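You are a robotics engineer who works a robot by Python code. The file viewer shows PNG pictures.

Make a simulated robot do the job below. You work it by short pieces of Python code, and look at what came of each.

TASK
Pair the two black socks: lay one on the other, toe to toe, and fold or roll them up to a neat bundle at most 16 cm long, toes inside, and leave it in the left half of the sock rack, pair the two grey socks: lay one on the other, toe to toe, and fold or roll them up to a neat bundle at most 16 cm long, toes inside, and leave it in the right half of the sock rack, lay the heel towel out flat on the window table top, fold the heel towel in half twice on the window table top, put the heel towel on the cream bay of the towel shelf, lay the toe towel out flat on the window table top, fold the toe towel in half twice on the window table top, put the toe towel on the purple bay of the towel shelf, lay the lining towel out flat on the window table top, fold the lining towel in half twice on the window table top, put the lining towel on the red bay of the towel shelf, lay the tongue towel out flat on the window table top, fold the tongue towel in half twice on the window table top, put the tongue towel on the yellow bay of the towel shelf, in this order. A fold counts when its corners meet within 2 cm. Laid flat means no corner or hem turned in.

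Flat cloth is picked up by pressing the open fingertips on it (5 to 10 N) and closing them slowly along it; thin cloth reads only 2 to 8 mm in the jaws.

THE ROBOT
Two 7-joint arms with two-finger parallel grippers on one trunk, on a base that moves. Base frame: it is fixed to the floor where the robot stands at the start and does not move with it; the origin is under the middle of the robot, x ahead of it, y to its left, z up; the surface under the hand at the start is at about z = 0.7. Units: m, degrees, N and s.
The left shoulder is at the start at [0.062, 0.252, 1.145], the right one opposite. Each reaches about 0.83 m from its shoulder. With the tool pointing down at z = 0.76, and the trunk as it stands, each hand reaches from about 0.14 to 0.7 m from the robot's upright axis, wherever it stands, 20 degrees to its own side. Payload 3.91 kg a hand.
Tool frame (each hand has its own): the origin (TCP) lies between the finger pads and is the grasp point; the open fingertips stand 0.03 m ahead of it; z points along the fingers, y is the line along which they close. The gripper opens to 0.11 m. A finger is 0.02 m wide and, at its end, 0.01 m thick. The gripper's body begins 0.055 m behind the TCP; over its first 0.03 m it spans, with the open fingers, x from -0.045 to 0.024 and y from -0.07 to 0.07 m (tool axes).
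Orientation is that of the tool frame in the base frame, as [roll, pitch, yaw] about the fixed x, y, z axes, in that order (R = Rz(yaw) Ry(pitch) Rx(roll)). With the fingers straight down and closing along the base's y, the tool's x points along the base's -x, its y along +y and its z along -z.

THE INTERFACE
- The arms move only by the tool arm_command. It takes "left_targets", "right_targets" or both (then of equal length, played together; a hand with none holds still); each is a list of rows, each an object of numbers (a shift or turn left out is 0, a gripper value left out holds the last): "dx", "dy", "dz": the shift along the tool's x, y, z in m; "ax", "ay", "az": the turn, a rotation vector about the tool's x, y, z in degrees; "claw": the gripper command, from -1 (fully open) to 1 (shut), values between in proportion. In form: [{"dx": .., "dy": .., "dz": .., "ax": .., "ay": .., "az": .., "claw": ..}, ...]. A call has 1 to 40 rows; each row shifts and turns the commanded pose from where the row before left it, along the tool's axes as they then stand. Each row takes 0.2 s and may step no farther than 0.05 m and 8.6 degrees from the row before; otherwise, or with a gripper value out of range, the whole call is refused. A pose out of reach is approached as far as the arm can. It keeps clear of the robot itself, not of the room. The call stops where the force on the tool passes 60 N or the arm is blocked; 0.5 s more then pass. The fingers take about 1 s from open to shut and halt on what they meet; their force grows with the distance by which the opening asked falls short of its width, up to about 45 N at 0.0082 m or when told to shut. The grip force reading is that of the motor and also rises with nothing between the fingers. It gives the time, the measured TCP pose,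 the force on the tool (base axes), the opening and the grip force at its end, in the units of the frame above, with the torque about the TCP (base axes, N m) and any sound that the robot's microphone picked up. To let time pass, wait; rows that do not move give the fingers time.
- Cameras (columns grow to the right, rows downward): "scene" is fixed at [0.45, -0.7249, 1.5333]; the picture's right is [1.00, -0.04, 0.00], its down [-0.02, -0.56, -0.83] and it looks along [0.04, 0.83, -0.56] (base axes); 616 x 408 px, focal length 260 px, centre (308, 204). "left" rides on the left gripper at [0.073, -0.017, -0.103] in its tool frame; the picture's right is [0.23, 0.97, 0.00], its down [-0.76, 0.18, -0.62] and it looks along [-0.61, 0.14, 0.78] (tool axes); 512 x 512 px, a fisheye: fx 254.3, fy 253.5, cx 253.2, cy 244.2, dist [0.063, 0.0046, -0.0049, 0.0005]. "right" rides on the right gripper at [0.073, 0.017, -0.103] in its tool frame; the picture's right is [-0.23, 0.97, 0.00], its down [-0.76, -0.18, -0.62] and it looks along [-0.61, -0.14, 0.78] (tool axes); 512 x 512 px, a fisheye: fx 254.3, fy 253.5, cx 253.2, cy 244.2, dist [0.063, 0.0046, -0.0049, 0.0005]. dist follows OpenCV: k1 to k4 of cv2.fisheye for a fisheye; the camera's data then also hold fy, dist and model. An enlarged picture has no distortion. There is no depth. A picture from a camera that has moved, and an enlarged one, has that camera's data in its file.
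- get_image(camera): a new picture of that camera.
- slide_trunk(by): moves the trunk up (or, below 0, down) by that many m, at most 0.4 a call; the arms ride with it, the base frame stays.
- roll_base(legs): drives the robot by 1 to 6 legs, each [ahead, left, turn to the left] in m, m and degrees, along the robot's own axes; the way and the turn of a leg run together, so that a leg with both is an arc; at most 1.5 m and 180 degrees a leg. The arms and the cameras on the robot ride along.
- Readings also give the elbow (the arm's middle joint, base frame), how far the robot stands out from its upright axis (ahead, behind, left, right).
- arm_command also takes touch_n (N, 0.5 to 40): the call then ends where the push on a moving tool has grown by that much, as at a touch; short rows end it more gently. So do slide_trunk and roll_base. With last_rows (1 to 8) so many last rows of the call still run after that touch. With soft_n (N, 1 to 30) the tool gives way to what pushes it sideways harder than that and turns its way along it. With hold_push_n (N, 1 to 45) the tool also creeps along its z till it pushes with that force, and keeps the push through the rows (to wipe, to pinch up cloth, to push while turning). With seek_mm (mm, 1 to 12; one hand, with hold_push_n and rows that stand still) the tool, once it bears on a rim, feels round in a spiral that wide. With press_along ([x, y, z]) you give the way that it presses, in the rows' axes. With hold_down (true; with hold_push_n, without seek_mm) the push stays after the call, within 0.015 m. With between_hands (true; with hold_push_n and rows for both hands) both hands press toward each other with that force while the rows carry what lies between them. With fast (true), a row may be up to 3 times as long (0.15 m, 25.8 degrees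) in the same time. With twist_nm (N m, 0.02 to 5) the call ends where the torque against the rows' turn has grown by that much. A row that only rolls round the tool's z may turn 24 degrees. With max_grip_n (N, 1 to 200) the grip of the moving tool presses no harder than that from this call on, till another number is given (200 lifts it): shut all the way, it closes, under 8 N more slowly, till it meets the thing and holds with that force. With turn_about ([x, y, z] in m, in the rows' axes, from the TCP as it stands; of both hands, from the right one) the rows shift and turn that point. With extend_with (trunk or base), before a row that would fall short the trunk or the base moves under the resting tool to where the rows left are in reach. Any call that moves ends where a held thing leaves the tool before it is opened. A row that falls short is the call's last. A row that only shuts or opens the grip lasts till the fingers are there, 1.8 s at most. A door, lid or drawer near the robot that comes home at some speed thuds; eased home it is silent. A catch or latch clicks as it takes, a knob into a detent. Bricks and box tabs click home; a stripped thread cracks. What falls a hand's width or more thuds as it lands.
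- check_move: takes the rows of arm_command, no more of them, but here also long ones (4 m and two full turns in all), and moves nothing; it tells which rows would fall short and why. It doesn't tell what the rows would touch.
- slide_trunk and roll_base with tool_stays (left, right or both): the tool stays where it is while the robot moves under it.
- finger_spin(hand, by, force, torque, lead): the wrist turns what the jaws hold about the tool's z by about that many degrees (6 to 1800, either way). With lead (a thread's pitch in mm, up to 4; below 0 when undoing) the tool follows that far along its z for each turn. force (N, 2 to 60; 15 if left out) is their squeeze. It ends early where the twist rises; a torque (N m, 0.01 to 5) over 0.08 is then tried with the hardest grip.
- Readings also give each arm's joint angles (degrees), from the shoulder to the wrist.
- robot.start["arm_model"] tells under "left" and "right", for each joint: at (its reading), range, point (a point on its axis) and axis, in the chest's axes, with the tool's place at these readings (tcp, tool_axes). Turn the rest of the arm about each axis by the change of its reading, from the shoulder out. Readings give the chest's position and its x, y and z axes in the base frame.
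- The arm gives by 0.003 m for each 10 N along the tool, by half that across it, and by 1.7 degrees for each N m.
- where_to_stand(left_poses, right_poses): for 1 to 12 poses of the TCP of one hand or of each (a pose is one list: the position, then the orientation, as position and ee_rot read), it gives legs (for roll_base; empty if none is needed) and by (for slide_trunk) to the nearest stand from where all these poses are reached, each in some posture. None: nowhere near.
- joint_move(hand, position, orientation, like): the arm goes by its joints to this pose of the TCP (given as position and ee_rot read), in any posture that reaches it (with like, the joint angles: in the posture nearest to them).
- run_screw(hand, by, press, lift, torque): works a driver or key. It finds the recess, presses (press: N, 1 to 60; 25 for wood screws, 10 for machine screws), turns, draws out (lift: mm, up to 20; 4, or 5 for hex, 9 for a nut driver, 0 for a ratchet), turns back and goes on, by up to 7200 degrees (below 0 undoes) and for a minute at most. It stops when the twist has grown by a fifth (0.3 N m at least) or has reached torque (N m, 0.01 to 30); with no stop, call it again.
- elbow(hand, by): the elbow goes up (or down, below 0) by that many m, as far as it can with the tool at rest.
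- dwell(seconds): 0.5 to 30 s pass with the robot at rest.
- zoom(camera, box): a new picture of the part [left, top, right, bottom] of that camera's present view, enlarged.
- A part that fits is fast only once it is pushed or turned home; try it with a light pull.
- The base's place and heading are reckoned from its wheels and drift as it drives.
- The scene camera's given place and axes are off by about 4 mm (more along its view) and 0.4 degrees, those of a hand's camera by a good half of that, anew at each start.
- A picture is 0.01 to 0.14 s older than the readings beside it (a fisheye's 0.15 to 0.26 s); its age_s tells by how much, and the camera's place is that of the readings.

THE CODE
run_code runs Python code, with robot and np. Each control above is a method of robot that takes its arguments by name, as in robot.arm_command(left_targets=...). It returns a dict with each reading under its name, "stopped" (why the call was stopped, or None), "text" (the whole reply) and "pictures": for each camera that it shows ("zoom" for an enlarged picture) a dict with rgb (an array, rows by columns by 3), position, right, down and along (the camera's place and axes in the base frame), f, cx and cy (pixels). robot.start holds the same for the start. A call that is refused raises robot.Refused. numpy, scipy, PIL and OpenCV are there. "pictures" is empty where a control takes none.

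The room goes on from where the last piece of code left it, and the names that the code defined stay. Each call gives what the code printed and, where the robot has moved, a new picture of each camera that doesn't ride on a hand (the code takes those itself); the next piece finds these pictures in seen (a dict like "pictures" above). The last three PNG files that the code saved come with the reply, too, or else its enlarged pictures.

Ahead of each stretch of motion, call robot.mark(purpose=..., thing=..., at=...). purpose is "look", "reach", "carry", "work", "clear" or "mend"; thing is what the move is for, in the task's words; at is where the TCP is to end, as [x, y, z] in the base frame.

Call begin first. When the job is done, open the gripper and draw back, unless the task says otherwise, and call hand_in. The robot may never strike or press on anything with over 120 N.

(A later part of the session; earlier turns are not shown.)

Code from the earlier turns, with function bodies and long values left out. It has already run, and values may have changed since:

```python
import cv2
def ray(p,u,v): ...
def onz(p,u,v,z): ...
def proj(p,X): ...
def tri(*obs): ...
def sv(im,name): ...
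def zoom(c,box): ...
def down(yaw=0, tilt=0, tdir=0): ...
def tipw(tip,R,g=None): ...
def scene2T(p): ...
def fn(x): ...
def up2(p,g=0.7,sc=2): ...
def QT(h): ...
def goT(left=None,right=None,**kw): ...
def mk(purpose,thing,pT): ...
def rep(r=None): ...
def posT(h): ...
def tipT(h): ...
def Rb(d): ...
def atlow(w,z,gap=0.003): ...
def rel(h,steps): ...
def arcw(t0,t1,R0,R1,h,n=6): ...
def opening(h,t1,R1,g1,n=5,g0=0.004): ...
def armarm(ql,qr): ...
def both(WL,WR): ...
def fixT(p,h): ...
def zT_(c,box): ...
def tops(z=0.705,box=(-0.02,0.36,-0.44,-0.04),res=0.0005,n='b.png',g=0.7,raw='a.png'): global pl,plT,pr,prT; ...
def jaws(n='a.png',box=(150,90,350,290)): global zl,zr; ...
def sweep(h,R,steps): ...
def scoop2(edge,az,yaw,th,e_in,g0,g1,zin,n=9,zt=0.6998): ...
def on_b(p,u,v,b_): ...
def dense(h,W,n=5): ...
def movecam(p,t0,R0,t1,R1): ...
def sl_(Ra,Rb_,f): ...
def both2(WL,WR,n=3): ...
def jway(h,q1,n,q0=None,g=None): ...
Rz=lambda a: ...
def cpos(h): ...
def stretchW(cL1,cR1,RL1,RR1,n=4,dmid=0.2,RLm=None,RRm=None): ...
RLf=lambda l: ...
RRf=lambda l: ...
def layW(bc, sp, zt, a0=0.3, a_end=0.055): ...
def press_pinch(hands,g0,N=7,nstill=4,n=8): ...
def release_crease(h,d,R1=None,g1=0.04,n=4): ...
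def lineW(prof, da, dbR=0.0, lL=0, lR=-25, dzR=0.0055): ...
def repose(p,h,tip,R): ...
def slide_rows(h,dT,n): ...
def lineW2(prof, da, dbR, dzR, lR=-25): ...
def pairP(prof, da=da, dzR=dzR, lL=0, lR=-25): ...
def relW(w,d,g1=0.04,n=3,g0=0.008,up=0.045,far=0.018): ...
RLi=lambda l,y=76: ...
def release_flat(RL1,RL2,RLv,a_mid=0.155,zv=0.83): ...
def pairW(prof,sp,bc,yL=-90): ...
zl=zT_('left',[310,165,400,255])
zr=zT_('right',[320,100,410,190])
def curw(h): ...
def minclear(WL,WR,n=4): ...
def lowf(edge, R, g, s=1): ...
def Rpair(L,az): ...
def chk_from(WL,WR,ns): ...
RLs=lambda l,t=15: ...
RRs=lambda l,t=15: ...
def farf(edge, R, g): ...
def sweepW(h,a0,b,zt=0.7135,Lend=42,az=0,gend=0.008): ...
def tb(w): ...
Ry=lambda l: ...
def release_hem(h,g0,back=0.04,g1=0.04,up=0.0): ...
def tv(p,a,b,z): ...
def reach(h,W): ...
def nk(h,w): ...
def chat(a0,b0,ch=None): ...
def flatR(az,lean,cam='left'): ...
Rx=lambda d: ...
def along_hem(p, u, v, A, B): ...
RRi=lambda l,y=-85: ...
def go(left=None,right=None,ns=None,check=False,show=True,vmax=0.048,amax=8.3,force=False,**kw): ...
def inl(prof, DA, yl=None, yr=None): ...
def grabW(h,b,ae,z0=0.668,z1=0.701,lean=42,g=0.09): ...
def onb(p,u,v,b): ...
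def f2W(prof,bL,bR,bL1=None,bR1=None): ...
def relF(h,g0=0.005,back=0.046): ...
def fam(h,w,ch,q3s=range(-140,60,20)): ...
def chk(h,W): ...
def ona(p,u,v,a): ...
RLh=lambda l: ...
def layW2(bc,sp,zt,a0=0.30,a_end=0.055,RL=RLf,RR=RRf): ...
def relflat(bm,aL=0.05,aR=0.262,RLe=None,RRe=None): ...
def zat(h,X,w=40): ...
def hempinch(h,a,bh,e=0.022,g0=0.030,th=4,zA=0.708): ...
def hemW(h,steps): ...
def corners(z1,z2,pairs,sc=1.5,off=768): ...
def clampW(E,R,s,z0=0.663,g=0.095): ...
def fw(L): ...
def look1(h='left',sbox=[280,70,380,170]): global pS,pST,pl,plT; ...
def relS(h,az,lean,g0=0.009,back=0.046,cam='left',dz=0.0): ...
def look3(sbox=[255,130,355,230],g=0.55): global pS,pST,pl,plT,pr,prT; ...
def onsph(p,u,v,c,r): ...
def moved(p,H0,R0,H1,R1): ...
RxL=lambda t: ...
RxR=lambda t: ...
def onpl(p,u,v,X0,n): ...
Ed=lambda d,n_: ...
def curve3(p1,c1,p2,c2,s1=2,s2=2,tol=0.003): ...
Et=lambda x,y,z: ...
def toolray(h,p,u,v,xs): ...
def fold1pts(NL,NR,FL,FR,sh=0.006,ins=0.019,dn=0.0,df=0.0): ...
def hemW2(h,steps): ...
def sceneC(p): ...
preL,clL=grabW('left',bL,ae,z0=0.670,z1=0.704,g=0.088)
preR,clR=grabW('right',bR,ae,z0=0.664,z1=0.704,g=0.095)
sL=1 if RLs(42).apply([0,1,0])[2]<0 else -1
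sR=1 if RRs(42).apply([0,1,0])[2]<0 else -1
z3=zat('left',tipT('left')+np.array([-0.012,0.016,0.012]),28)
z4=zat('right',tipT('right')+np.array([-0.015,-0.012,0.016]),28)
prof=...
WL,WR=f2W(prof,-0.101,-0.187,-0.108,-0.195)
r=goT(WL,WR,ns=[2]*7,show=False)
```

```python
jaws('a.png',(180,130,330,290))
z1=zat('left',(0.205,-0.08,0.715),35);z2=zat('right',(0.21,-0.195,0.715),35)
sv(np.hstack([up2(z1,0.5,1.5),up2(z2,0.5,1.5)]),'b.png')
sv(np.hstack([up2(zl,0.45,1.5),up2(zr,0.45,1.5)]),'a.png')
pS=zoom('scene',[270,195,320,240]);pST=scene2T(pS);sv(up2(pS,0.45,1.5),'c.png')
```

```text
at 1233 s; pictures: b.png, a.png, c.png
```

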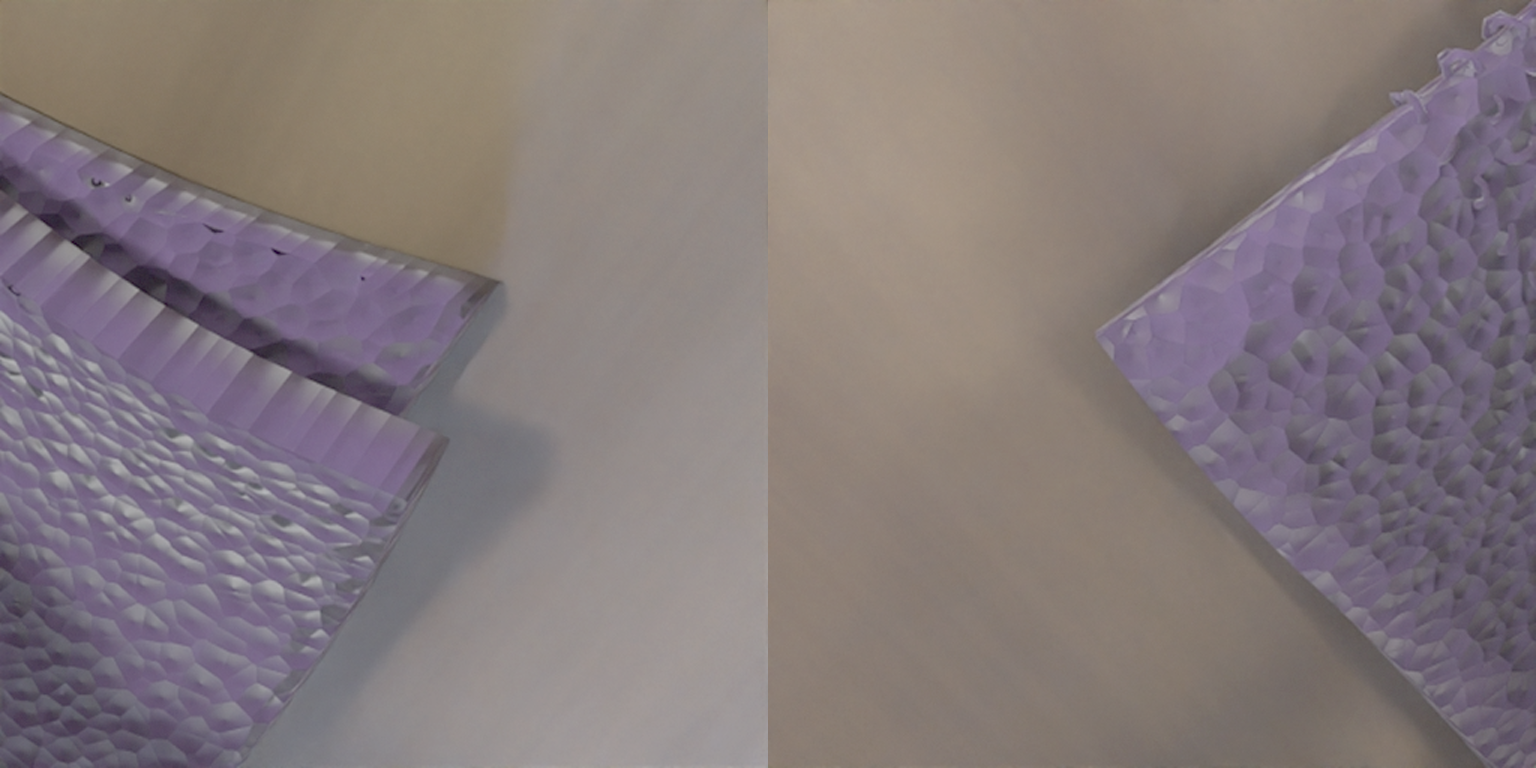

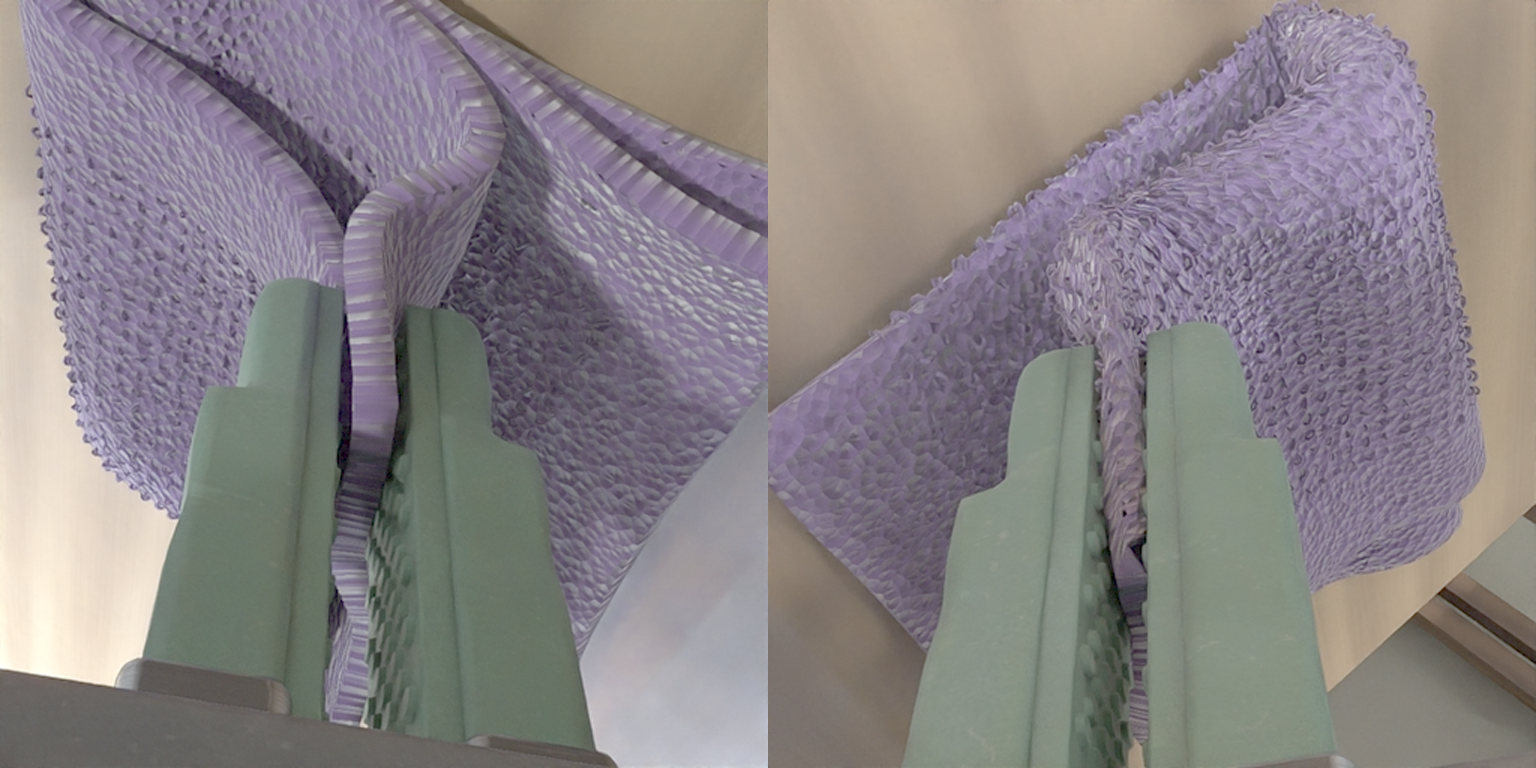

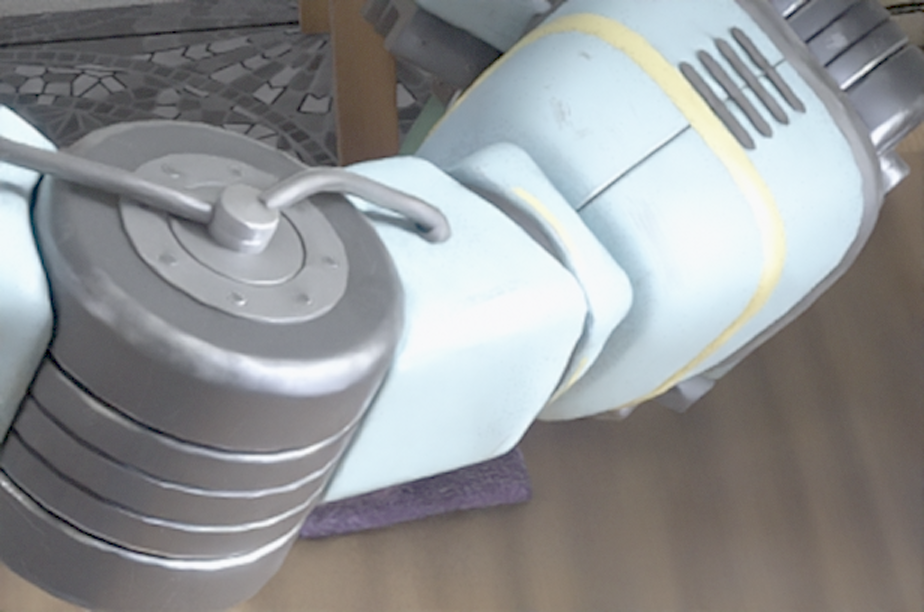

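```python
def depthfor(h,p,u,v,boffs,R=None,P0=None):
    R=R or QT(h);P0=posT(h) if P0 is None else P0
    o,d=ray(p,u,v);o=R.inv().apply(o-P0);d=R.inv().apply(d);c,s=np.cos(np.radians(15)),np.sin(np.radians(15));out=[]
    for bo in boffs:
        t=(bo-(o[0]*c+(0.03-o[2])*s))/(d[0]*c-d[2]*s);X=o+d*t;out.append((bo,round(float((0.03-X[2])*c-X[0]*s),4),X.round(4).tolist(),round(float(t),3)))
    return out
z5=zT_('left',[235,175,275,235]);sv(up2(z5,0.4,2),'a.png');print(z5['f'])
print('L3',depthfor('left',zl,375/1.5,432/1.5,(0.02,0.024,0.028)))
Rq=RLs(42);Pq=np.array([0.002,-0.1,0.709])-0.03*Rq.apply([0,0,1])
print('L4',depthfor('left',z3,250/1.5,360/1.5,(0.005,0.009,0.013),Rq,Pq))
print('R',depthfor('right',zr,(1130-768)/1.5,552/1.5,(0.012,0.016,0.02)))
print('far',onz(z1,500/1.5,285/1.5,0.7025),[onz(z1,425/1.5,465/1.5,z).round(4) for z in(0.712,0.72)],onz(z2,(1097-768)/1.5,333/1.5,0.712))
```

```text
1910.0
L3 [(0.02, 0.0319, [0.0111, -0.0013, -0.006], 0.114), (0.024, 0.0357, [0.0139, -0.002, -0.0107], 0.109), (0.028, 0.0395, [0.0168, -0.0027, -0.0154], 0.103)]
L4 [(0.005, 0.0039, [0.0038, -0.0063, 0.0249], 0.146), (0.009, 0.0083, [0.0065, -0.0068, 0.0196], 0.14), (0.013, 0.0128, [0.0093, -0.0073, 0.0143], 0.134)]
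R [(0.012, 0.0369, [0.002, 0.0028, -0.0088], 0.118), (0.016, 0.04, [0.0051, 0.0035, -0.0128], 0.113), (0.02, 0.0431, [0.0082, 0.0043, -0.0168], 0.108)]
far [ 0.20574372 -0.07599156  0.7025    ] [array([ 0.2091, -0.0823,  0.712 ]), array([ 0.2099, -0.0775,  0.72  ])] [ 0.21140962 -0.20035593  0.712     ]
at 1233 s; pictures: a.png
```

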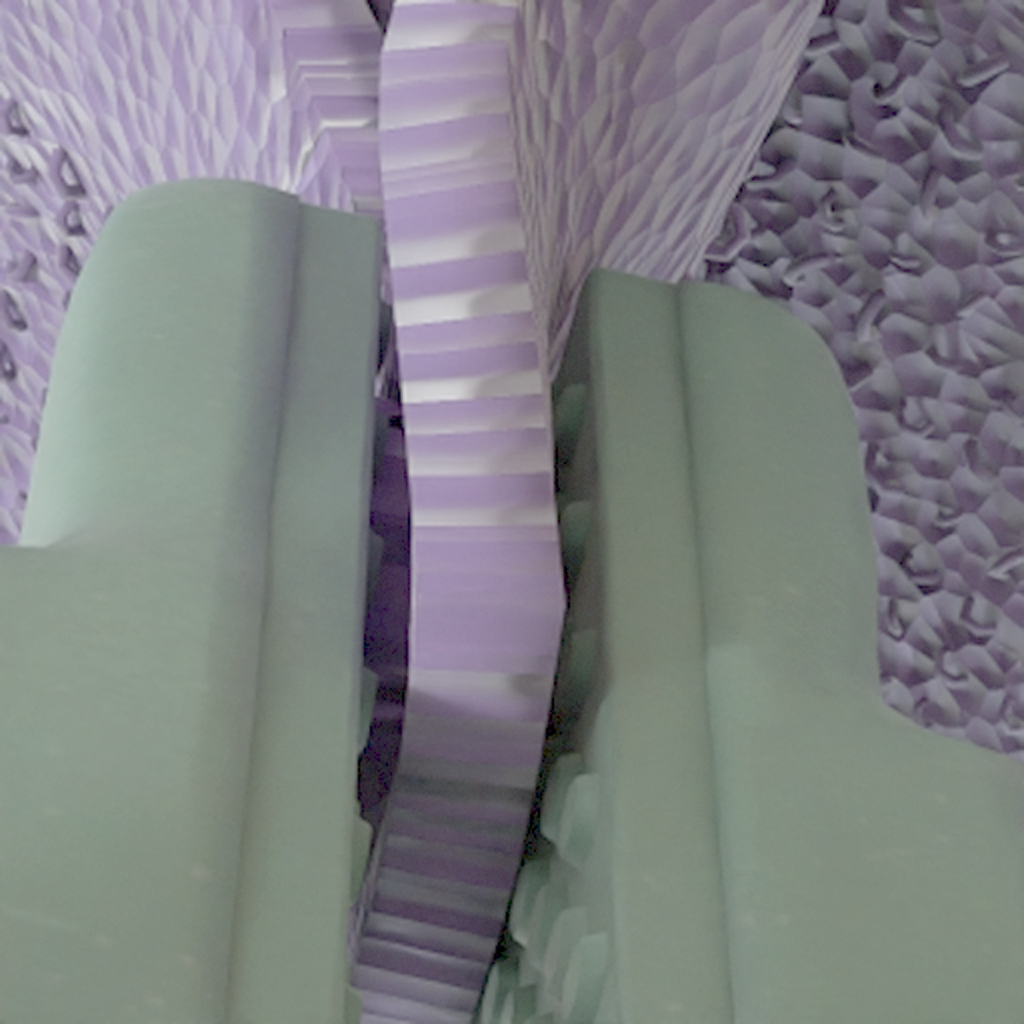

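```python
z6=zT_('left',[232,190,272,250]);im=up2(z6,0.3,2)
print(toolray('left',z5,395/2,420/2,(0.006,0.003,0.0)))
for x0,col in((0.002,(255,255,0)),):
    for dep in(0,0.01,0.02,0.03,0.04):
        X=posT('left')+QT('left').apply([x0-dep*0.26,-0.004,0.03-dep*0.966]);u,v=proj(z6,X)*2;print(dep,round(u),round(v));cv2.putText(im,'-%.2f'%dep,(int(u)-150,int(v)),cv2.FONT_HERSHEY_SIMPLEX,0.6,col,1)
sv(im,'a.png')
```

```text
[array([ 0.006 , -0.0034,  0.0197]), array([ 0.003 , -0.0029,  0.0255]), array([ 0.    , -0.0023,  0.0312])]
0 409 149
0.01 388 334
0.02 365 535
0.03 340 755
0.04 313 996
at 1233 s; pictures: a.png
```

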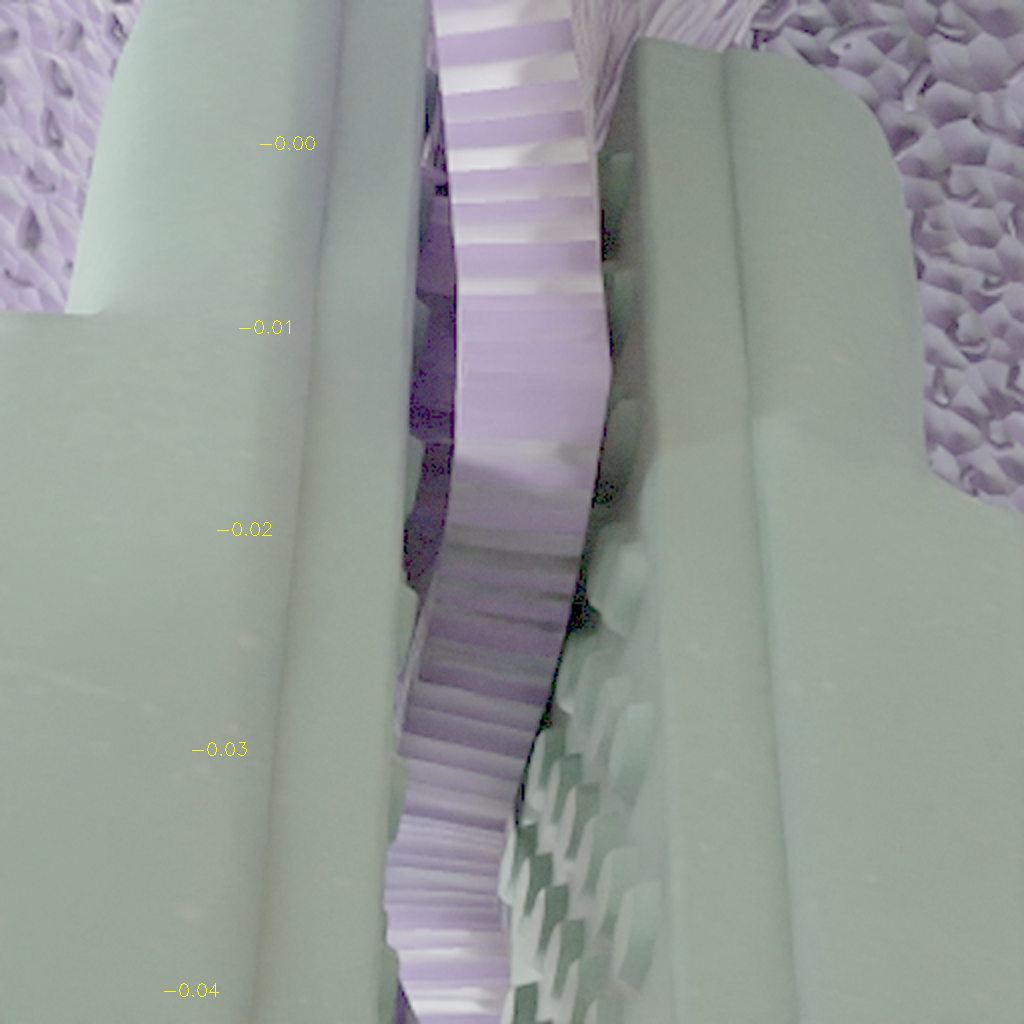

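```python
WL,WR=f2W([(0.172,0.725,-36),(0.172,0.714,-36),(0.186,0.714,-36),(0.198,0.714,-36),(0.19,0.745,-34)],-0.108,-0.195,-0.108,-0.195)
for W_ in(WL,WR):
    for i in(1,2,3): W_[i]=atlow(W_[i],0.7068,0.006)
print((WL[1][0]+WL[1][1].apply([0,0,0.03])).round(4))
mk('mend','toe towel',WL[-1][0])
r=goT(WL,WR,ns=[1,1,1,1,2],show=False);rep(r)
tops(0.707,(0.0,0.30,-0.30,0.02),0.00042,g=0.55)
```

```text
[ 0.172  -0.108   0.7165]
t 1234.9 stop None
  left tip [ 0.188 -0.108  0.743] gap 0.0062 F [0.6, -4.0, 0.3] q [95.7, 14.8, -91.8, 65.6, 109.9, -84.0, -37.7] (0.054, 'finger/top')
  right tip [ 0.19  -0.196  0.745] gap 0.0049 F [0.0, 4.0, 0.5] q [92.6, 17.6, -85.4, 66.8, 104.3, -89.1, -39.9] (0.055, 'finger/top')
at 1235 s; pictures: scene, b.png, a.png
```

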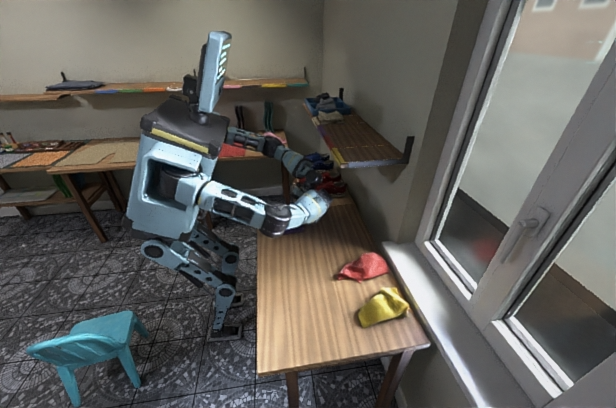

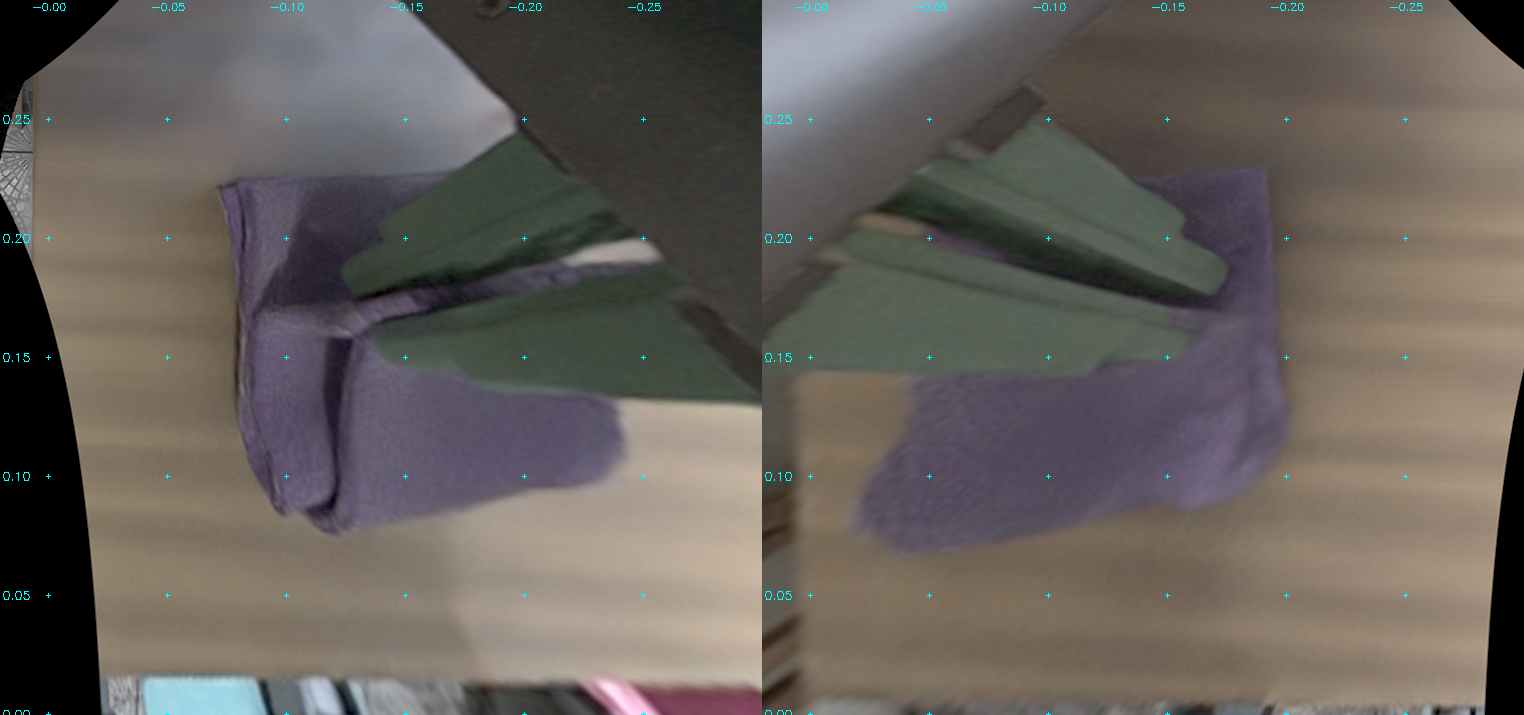

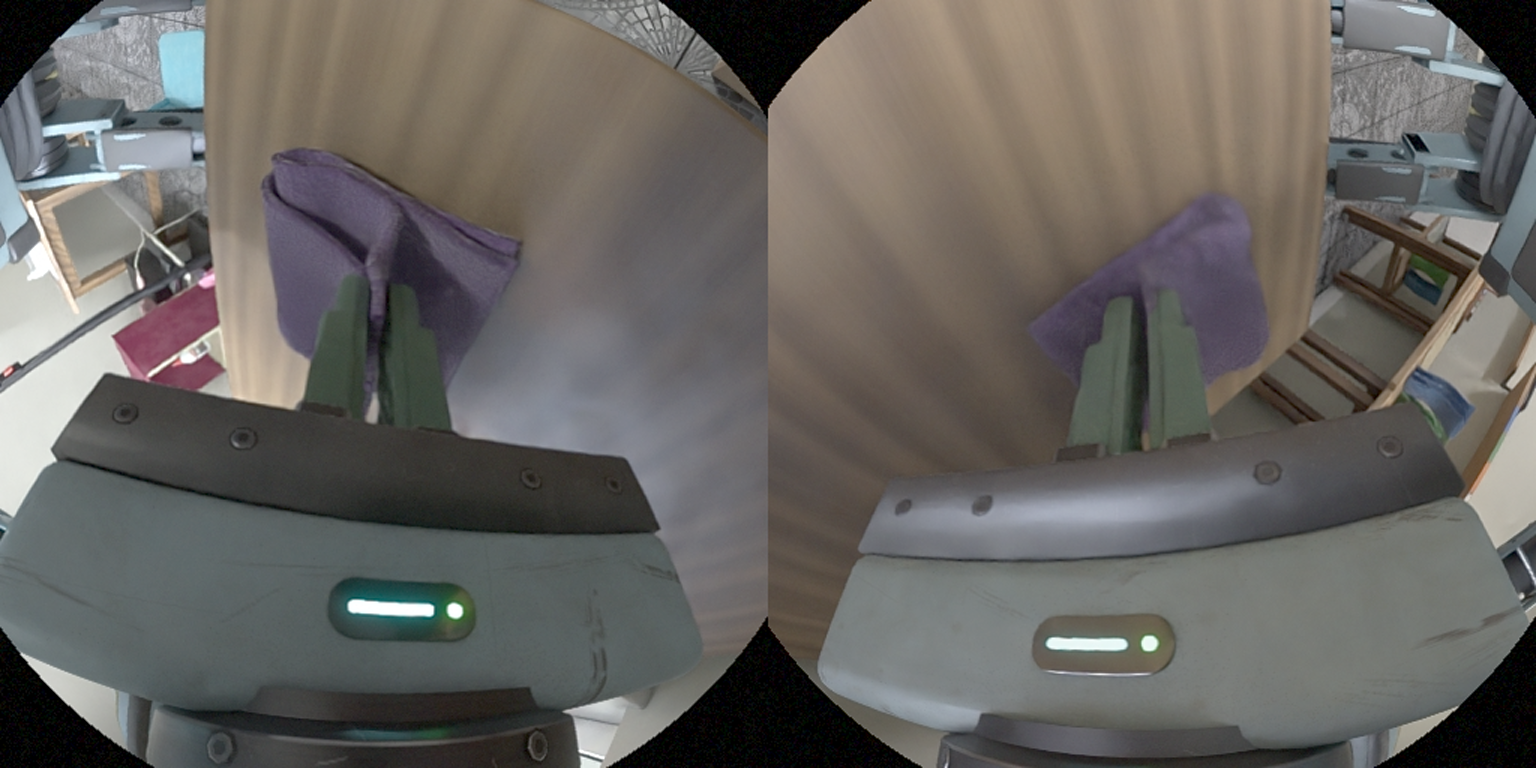

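```python
prof=[(0.165,0.76,-28),(0.13,0.777,-16),(0.092,0.782,-3),(0.052,0.772,11),(0.02,0.75,25),(0.004,0.726,36),(-0.001,0.712,42)]
WL,WR=f2W(prof,-0.108,-0.192,-0.103,-0.187)
minclear(WL,WR,2)
mk('mend','toe towel',WL[-1][0])
r=goT(WL,WR,ns=[2]*7,show=False);rep(r)
jaws(box=(90,60,410,320));sv(np.hstack([up2(zl,0.5,1.5),up2(zr,0.5,1.5)]),'a.png')
```

```text
armarm (0.044, 'body', 'body', 1) L (0.039, 'finger/top', 13) R (0.039, 'finger/top', 13) err 0
t 1238.1 stop None
  left tip [ 0.    -0.104  0.711] gap 0.0065 F [-0.5, 0.7, 1.2] q [81.2, 15.3, -130.1, 132.4, -9.8, -101.7, 36.2] (0.038, 'finger/top')
  right tip [-0.002 -0.187  0.714] gap 0.005 F [-0.9, 0.9, 1.5] q [74.4, 26.0, -123.9, 135.2, -17.0, -95.5, 24.8] (0.04, 'finger/top')
at 1238 s; pictures: scene, a.png
```

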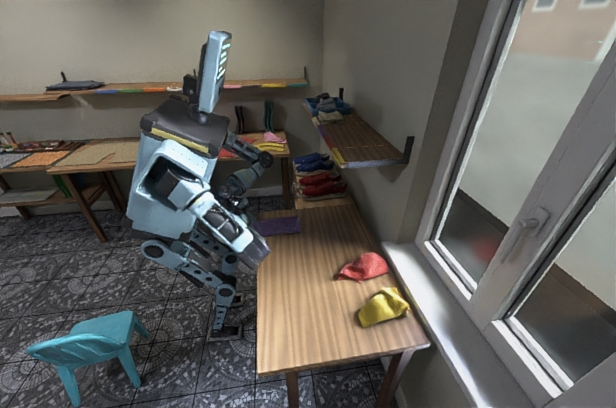

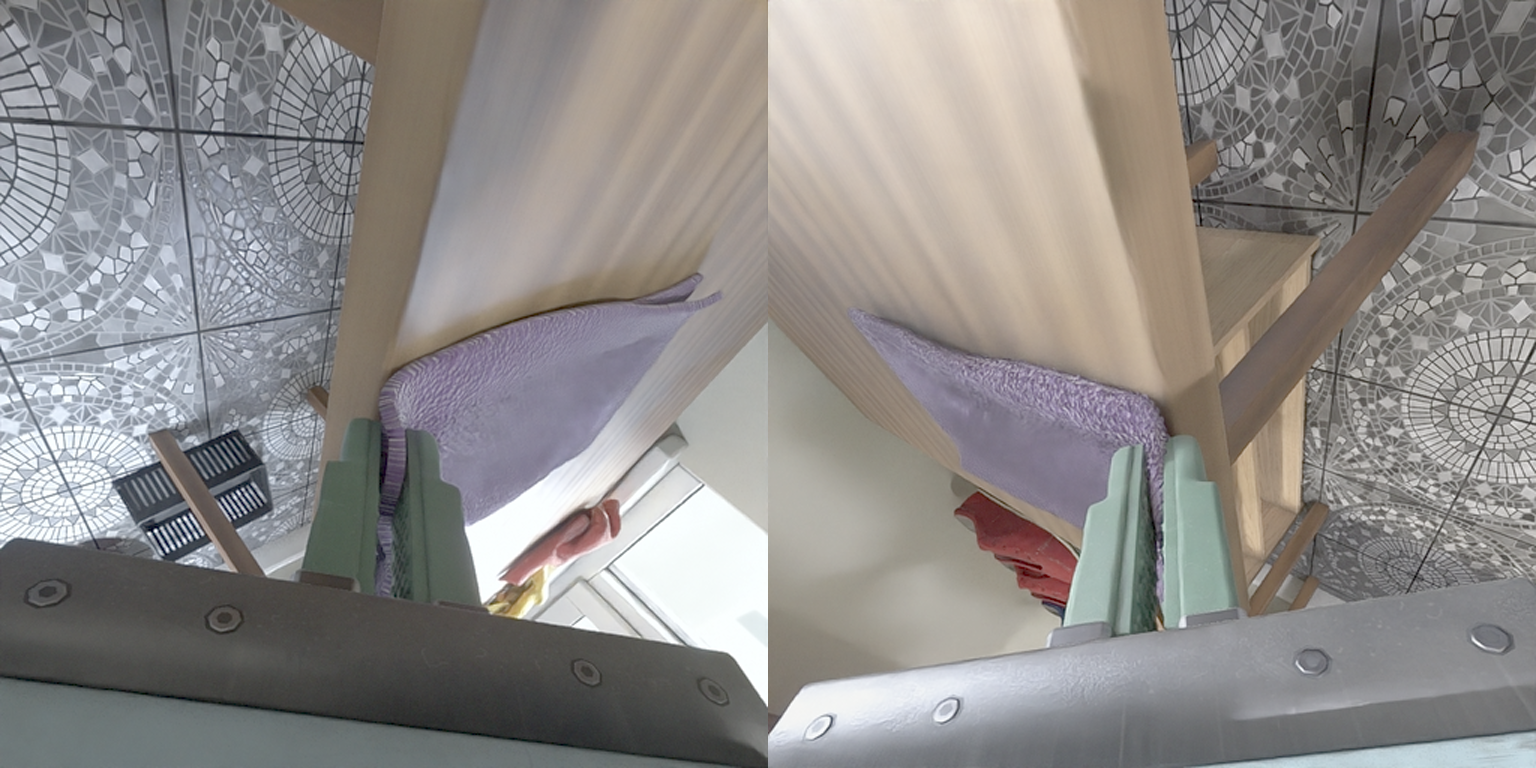

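```python
def unW(h,b):
    R=QT(h);s=1 if R.apply([0,1,0])[2]<0 else -1;e=tipT(h)+R.apply([0,s*0.003,0])
    return [lowf(e+[-0.001,0,-0.002],R,0.022,s),lowf(e+[-0.008,0,-0.014],R,0.05,s),lowf((-0.034,b,0.676),R,0.088,s),lowf((-0.046,b,0.678),R,0.09,s)]
WL=unW('left',-0.104);WR=unW('right',-0.187)
mk('clear','toe towel',WL[-1][0])
r=goT(WL,WR,ns=[1,1,2,1],show=False);rep(r)
z1=zat('left',(-0.015,-0.085,0.70),45);z2=zat('right',(-0.02,-0.10,0.70),45)
sv(np.hstack([up2(z1,0.5,1.5),up2(z2,0.5,1.5)]),'b.png')
jaws(box=(90,60,410,320));sv(np.hstack([up2(zl,0.5,1.5),up2(zr,0.5,1.5)]),'a.png')
```

```text
t 1239.7 stop None
  left tip [-0.013 -0.102  0.709] gap 0.0905 F [0.0, 0.2, 0.8] q [72.7, 19.4, -125.2, 132.4, -16.6, -101.8, 27.9] (0.048, 'finger/top')
  right tip [-0.011 -0.187  0.708] gap 0.0896 F [0.5, 0.2, 0.2] q [71.2, 26.7, -123.5, 134.7, -19.9, -95.7, 23.3] (0.045, 'finger/top')
at 1240 s; pictures: scene, b.png, a.png
```

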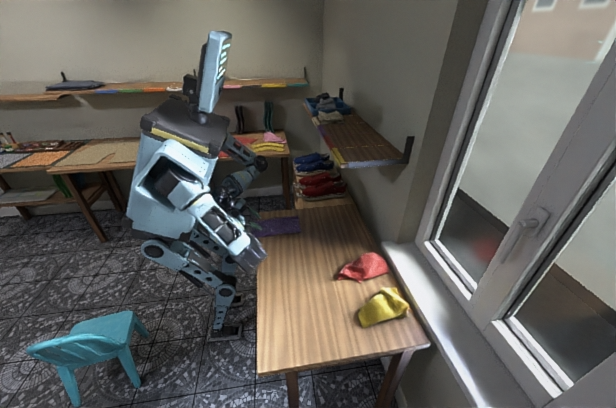

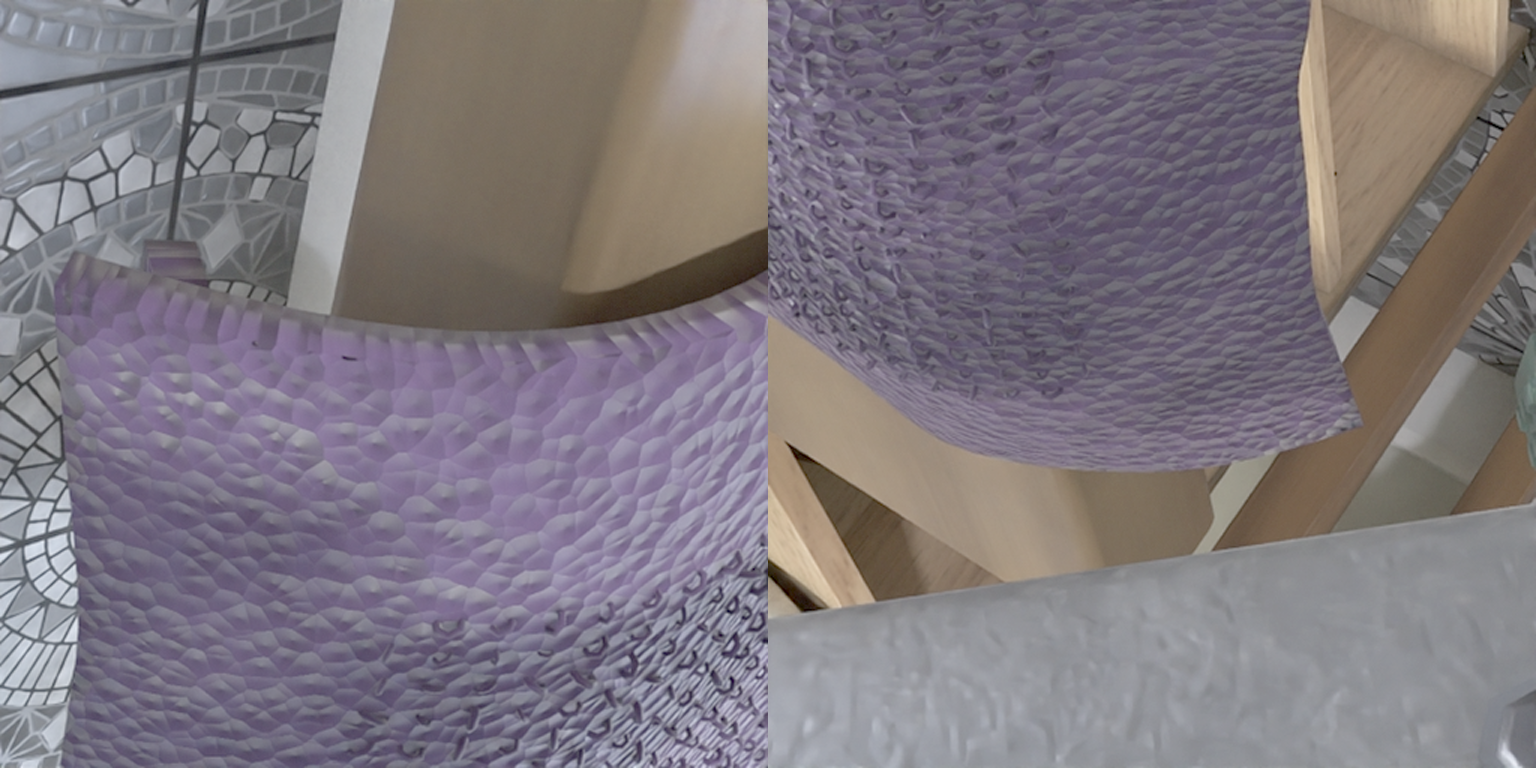

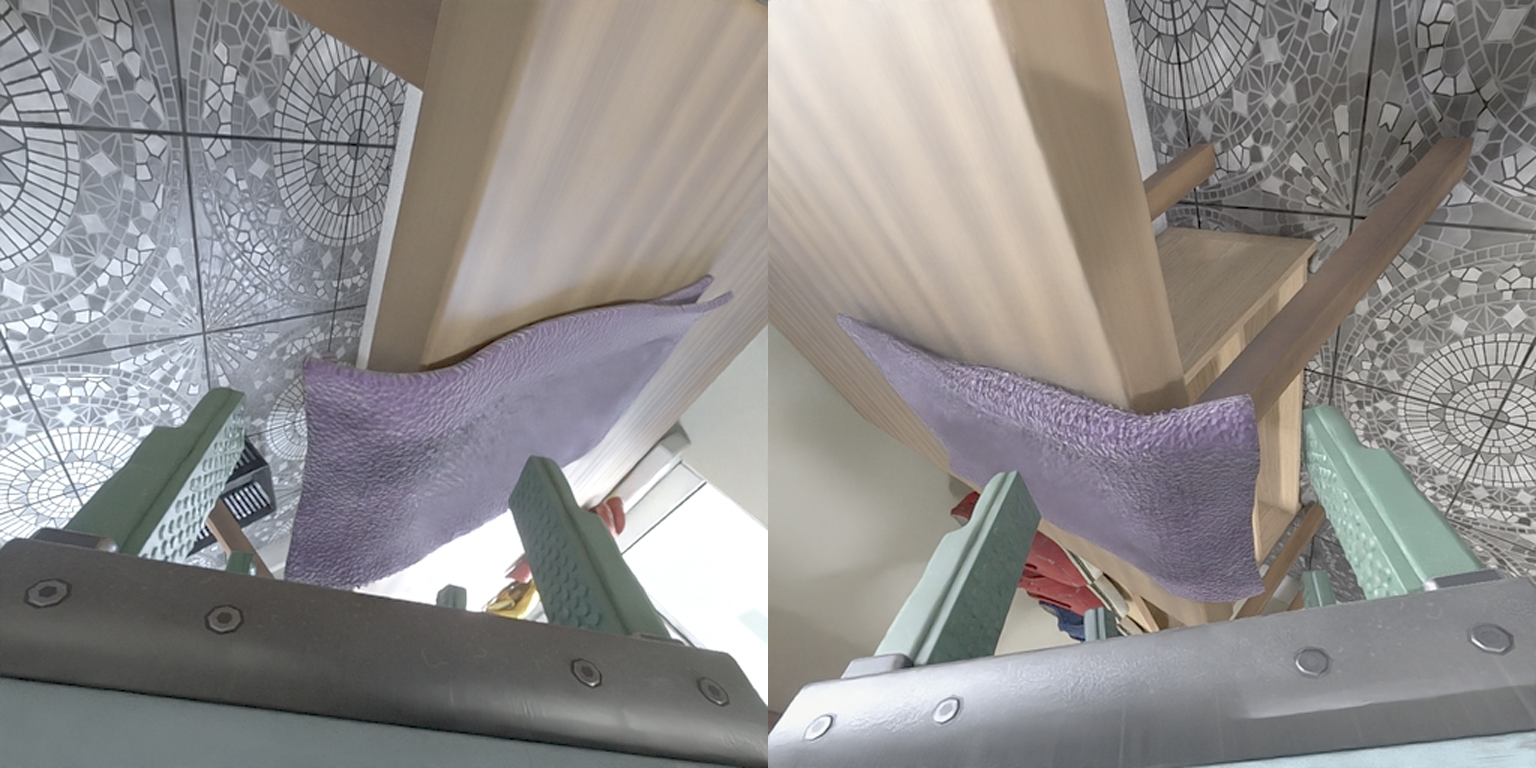

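```python
print('top',tri((z1,68/1.5,268/1.5),(z2,(1360-768)/1.5,422/1.5)))
print('bot',[onz(z1,146/1.5,243/1.5,z).round(4) for z in(0.665,0.675,0.685)],z1['position'])
curve3(z1,[(250,305),(450,340),(600,335),(760,285)],z2,[(592,425),(500,455),(400,470),(300,465),(200,450),(120,390),(0,318)],1.5,1.5)
print('crease',tri((zl,285/1.5,575/1.5),(zr,(1250-768)/1.5,397/1.5)))
print('hem',[onz(zl,u/1.5,v/1.5,0.709).round(3) for u,v in[(480,355),(520,332),(570,315),(620,305),(660,303)]],onz(zl,712/1.5,277/1.5,0.7035).round(3))
```

```text
top (array([-0.0338, -0.0787,  0.6844]), [0.0013, 0.0013])
bot [array([-0.0113, -0.095 ,  0.665 ]), array([-0.0189, -0.0867,  0.675 ]), array([-0.0265, -0.0783,  0.685 ])] [-0.09983541  0.00208321  0.78146054]
(250, 305) [([-0.025, -0.077, 0.695], 0.0001, [464, 460])]
(450, 340) [([-0.014, -0.077, 0.703], 0.0001, [343, 467])]
(600, 335) [([-0.004, -0.077, 0.707], 0.0, [251, 458])]
(760, 285) [([0.011, -0.075, 0.708], 0.0, [151, 413])]
crease (array([-0.035 , -0.2039,  0.6847]), [0.0004, 0.0004])
hem [array([ 0.017, -0.074,  0.709]), array([ 0.034, -0.069,  0.709]), array([ 0.062, -0.068,  0.709]), array([ 0.101, -0.071,  0.709]), array([ 0.145, -0.077,  0.709])] [ 0.216 -0.076  0.704]
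at 1240 s; pictures: none, as the robot has not moved
```

```python
WL=[lowf((-0.052,-0.102,0.71),RLs(34),0.088,sL),tipw((-0.008,-0.09,0.762),Rb(20)*down(-72,15,-90),0.06),tipw((0.012,-0.082,0.768),Rb(6)*down(-35,10,-90),0.04),tipw((0.024,-0.083,0.755),down(0,4,-90),0.03)]
WR=[lowf((-0.052,-0.187,0.71),RRs(34),0.09,sR),tipw((0.02,-0.195,0.765),Rb(20)*down(105,14,90),0.06),tipw((0.135,-0.15,0.778),Rb(7)*down(145,2,90),0.04),tipw((0.198,-0.092,0.755),down(180,4,-90),0.03)]
minclear(WL,WR,2)
mk('mend','toe towel',WL[-1][0])
r=goT(WL,WR,ns=[2,4,6,5],show=False);rep(r)
tops(0.709,(-0.06,0.30,-0.30,0.02),0.00045,g=0.5,raw=None)
z1=zat('left',(-0.01,-0.085,0.70),45);z2=zat('right',(0.21,-0.082,0.71),40)
sv(np.hstack([up2(z1,0.5,1.5),up2(z2,0.5,1.5)]),'a.png')
pS=zoom('scene',[245,205,315,250]);pST=scene2T(pS);sv(up2(pS,0.45,2),'c.png')
```

```text
armarm (0.045, 'body', 'body', 0) L (0.056, 'finger/top', 0) R (0.055, 'finger/top', 0) err 0
Traceback (most recent call last):
  File "code639", line 5, in <module>
    r=goT(WL,WR,ns=[2,4,6,5],show=False);rep(r)
  File "code191", line 8, in goT
    def goT(left=None,right=None,**kw): return go(left=TW(left) if left else None,right=TW(right) if right else None,**kw)
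                                               ~~^^^^^^^^^^^^^^^^^^^^^^^^^^^^^^^^^^^^^^^^^^^^^^^^^^^^^^^^^^^^^^^^^^^^^^^^^
  File "code462", line 17, in go
    if 'every row is in reach' not in t and not force: raise RuntimeError(t)
                                                       ^^^^^^^^^^^^^^^^^^^^^
RuntimeError: right hand would fall short: row 4 (row 4: joint 4 at its end (1 is at the shoulder); short by 0.005 m and 1.0 degrees; another posture of the arm reaches the last pose; with extend_with the robot looks for a place from which the rows are in reach)
at 1240 s; pictures: scene
```

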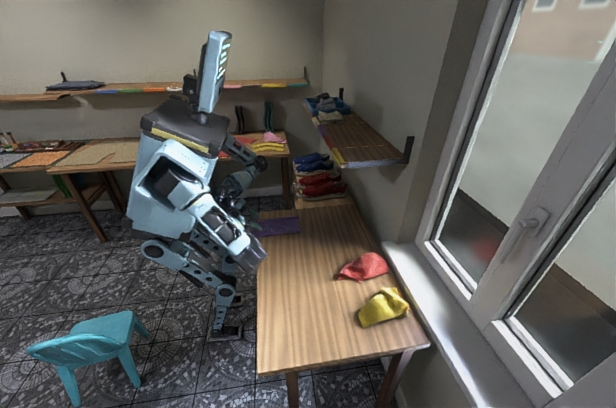

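```python
WL=[lowf((-0.049,-0.102,0.708),RLs(31),0.08,sL),tipw((0.0,-0.09,0.755),Rb(17)*down(-72,15,-90),0.06),tipw((0.014,-0.082,0.765),Rb(6)*down(-35,10,-90),0.04),tipw((0.024,-0.083,0.755),down(0,4,-90),0.03)]
WR=[lowf((-0.049,-0.187,0.708),RRs(31),0.08,sR),tipw((0.025,-0.19,0.755),Rb(16)*down(105,12,90),0.06),tipw((0.135,-0.15,0.772),Rb(7)*down(145,2,90),0.04),tipw((0.198,-0.092,0.755),down(180,4,-90),0.03)]
minclear(WL,WR,2)
mk('mend','toe towel',WL[-1][0])
r=goT(WL,WR,ns=[2,4,6,5],show=False);rep(r)
tops(0.709,(-0.06,0.30,-0.30,0.02),0.00045,g=0.5,raw=None)
z1=zat('left',(-0.01,-0.085,0.70),45);z2=zat('right',(0.21,-0.082,0.71),40)
sv(np.hstack([up2(z1,0.5,1.5),up2(z2,0.5,1.5)]),'a.png')
pS=zoom('scene',[245,205,315,250]);pST=scene2T(pS);sv(up2(pS,0.45,2),'c.png')
```

```text
armarm (0.045, 'body', 'body', 0) L (0.054, 'finger/top', 0) R (0.053, 'finger/top', 0) err 0
t 1243.7 stop None
  left tip [ 0.024 -0.083  0.756] gap 0.0304 F [0.1, 1.0, 0.1] q [70.8, 25.4, -79.1, 129.6, 49.6, -102.5, 94.9] (0.085, 'finger/top')
  right tip [ 0.198 -0.093  0.754] gap 0.0297 F [0.0, -0.1, -0.4] q [106.3, 0.5, -104.0, 80.0, 80.7, -78.4, -98.7] (0.083, 'finger/top')
at 1244 s; pictures: scene, b.png, a.png, c.png
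```

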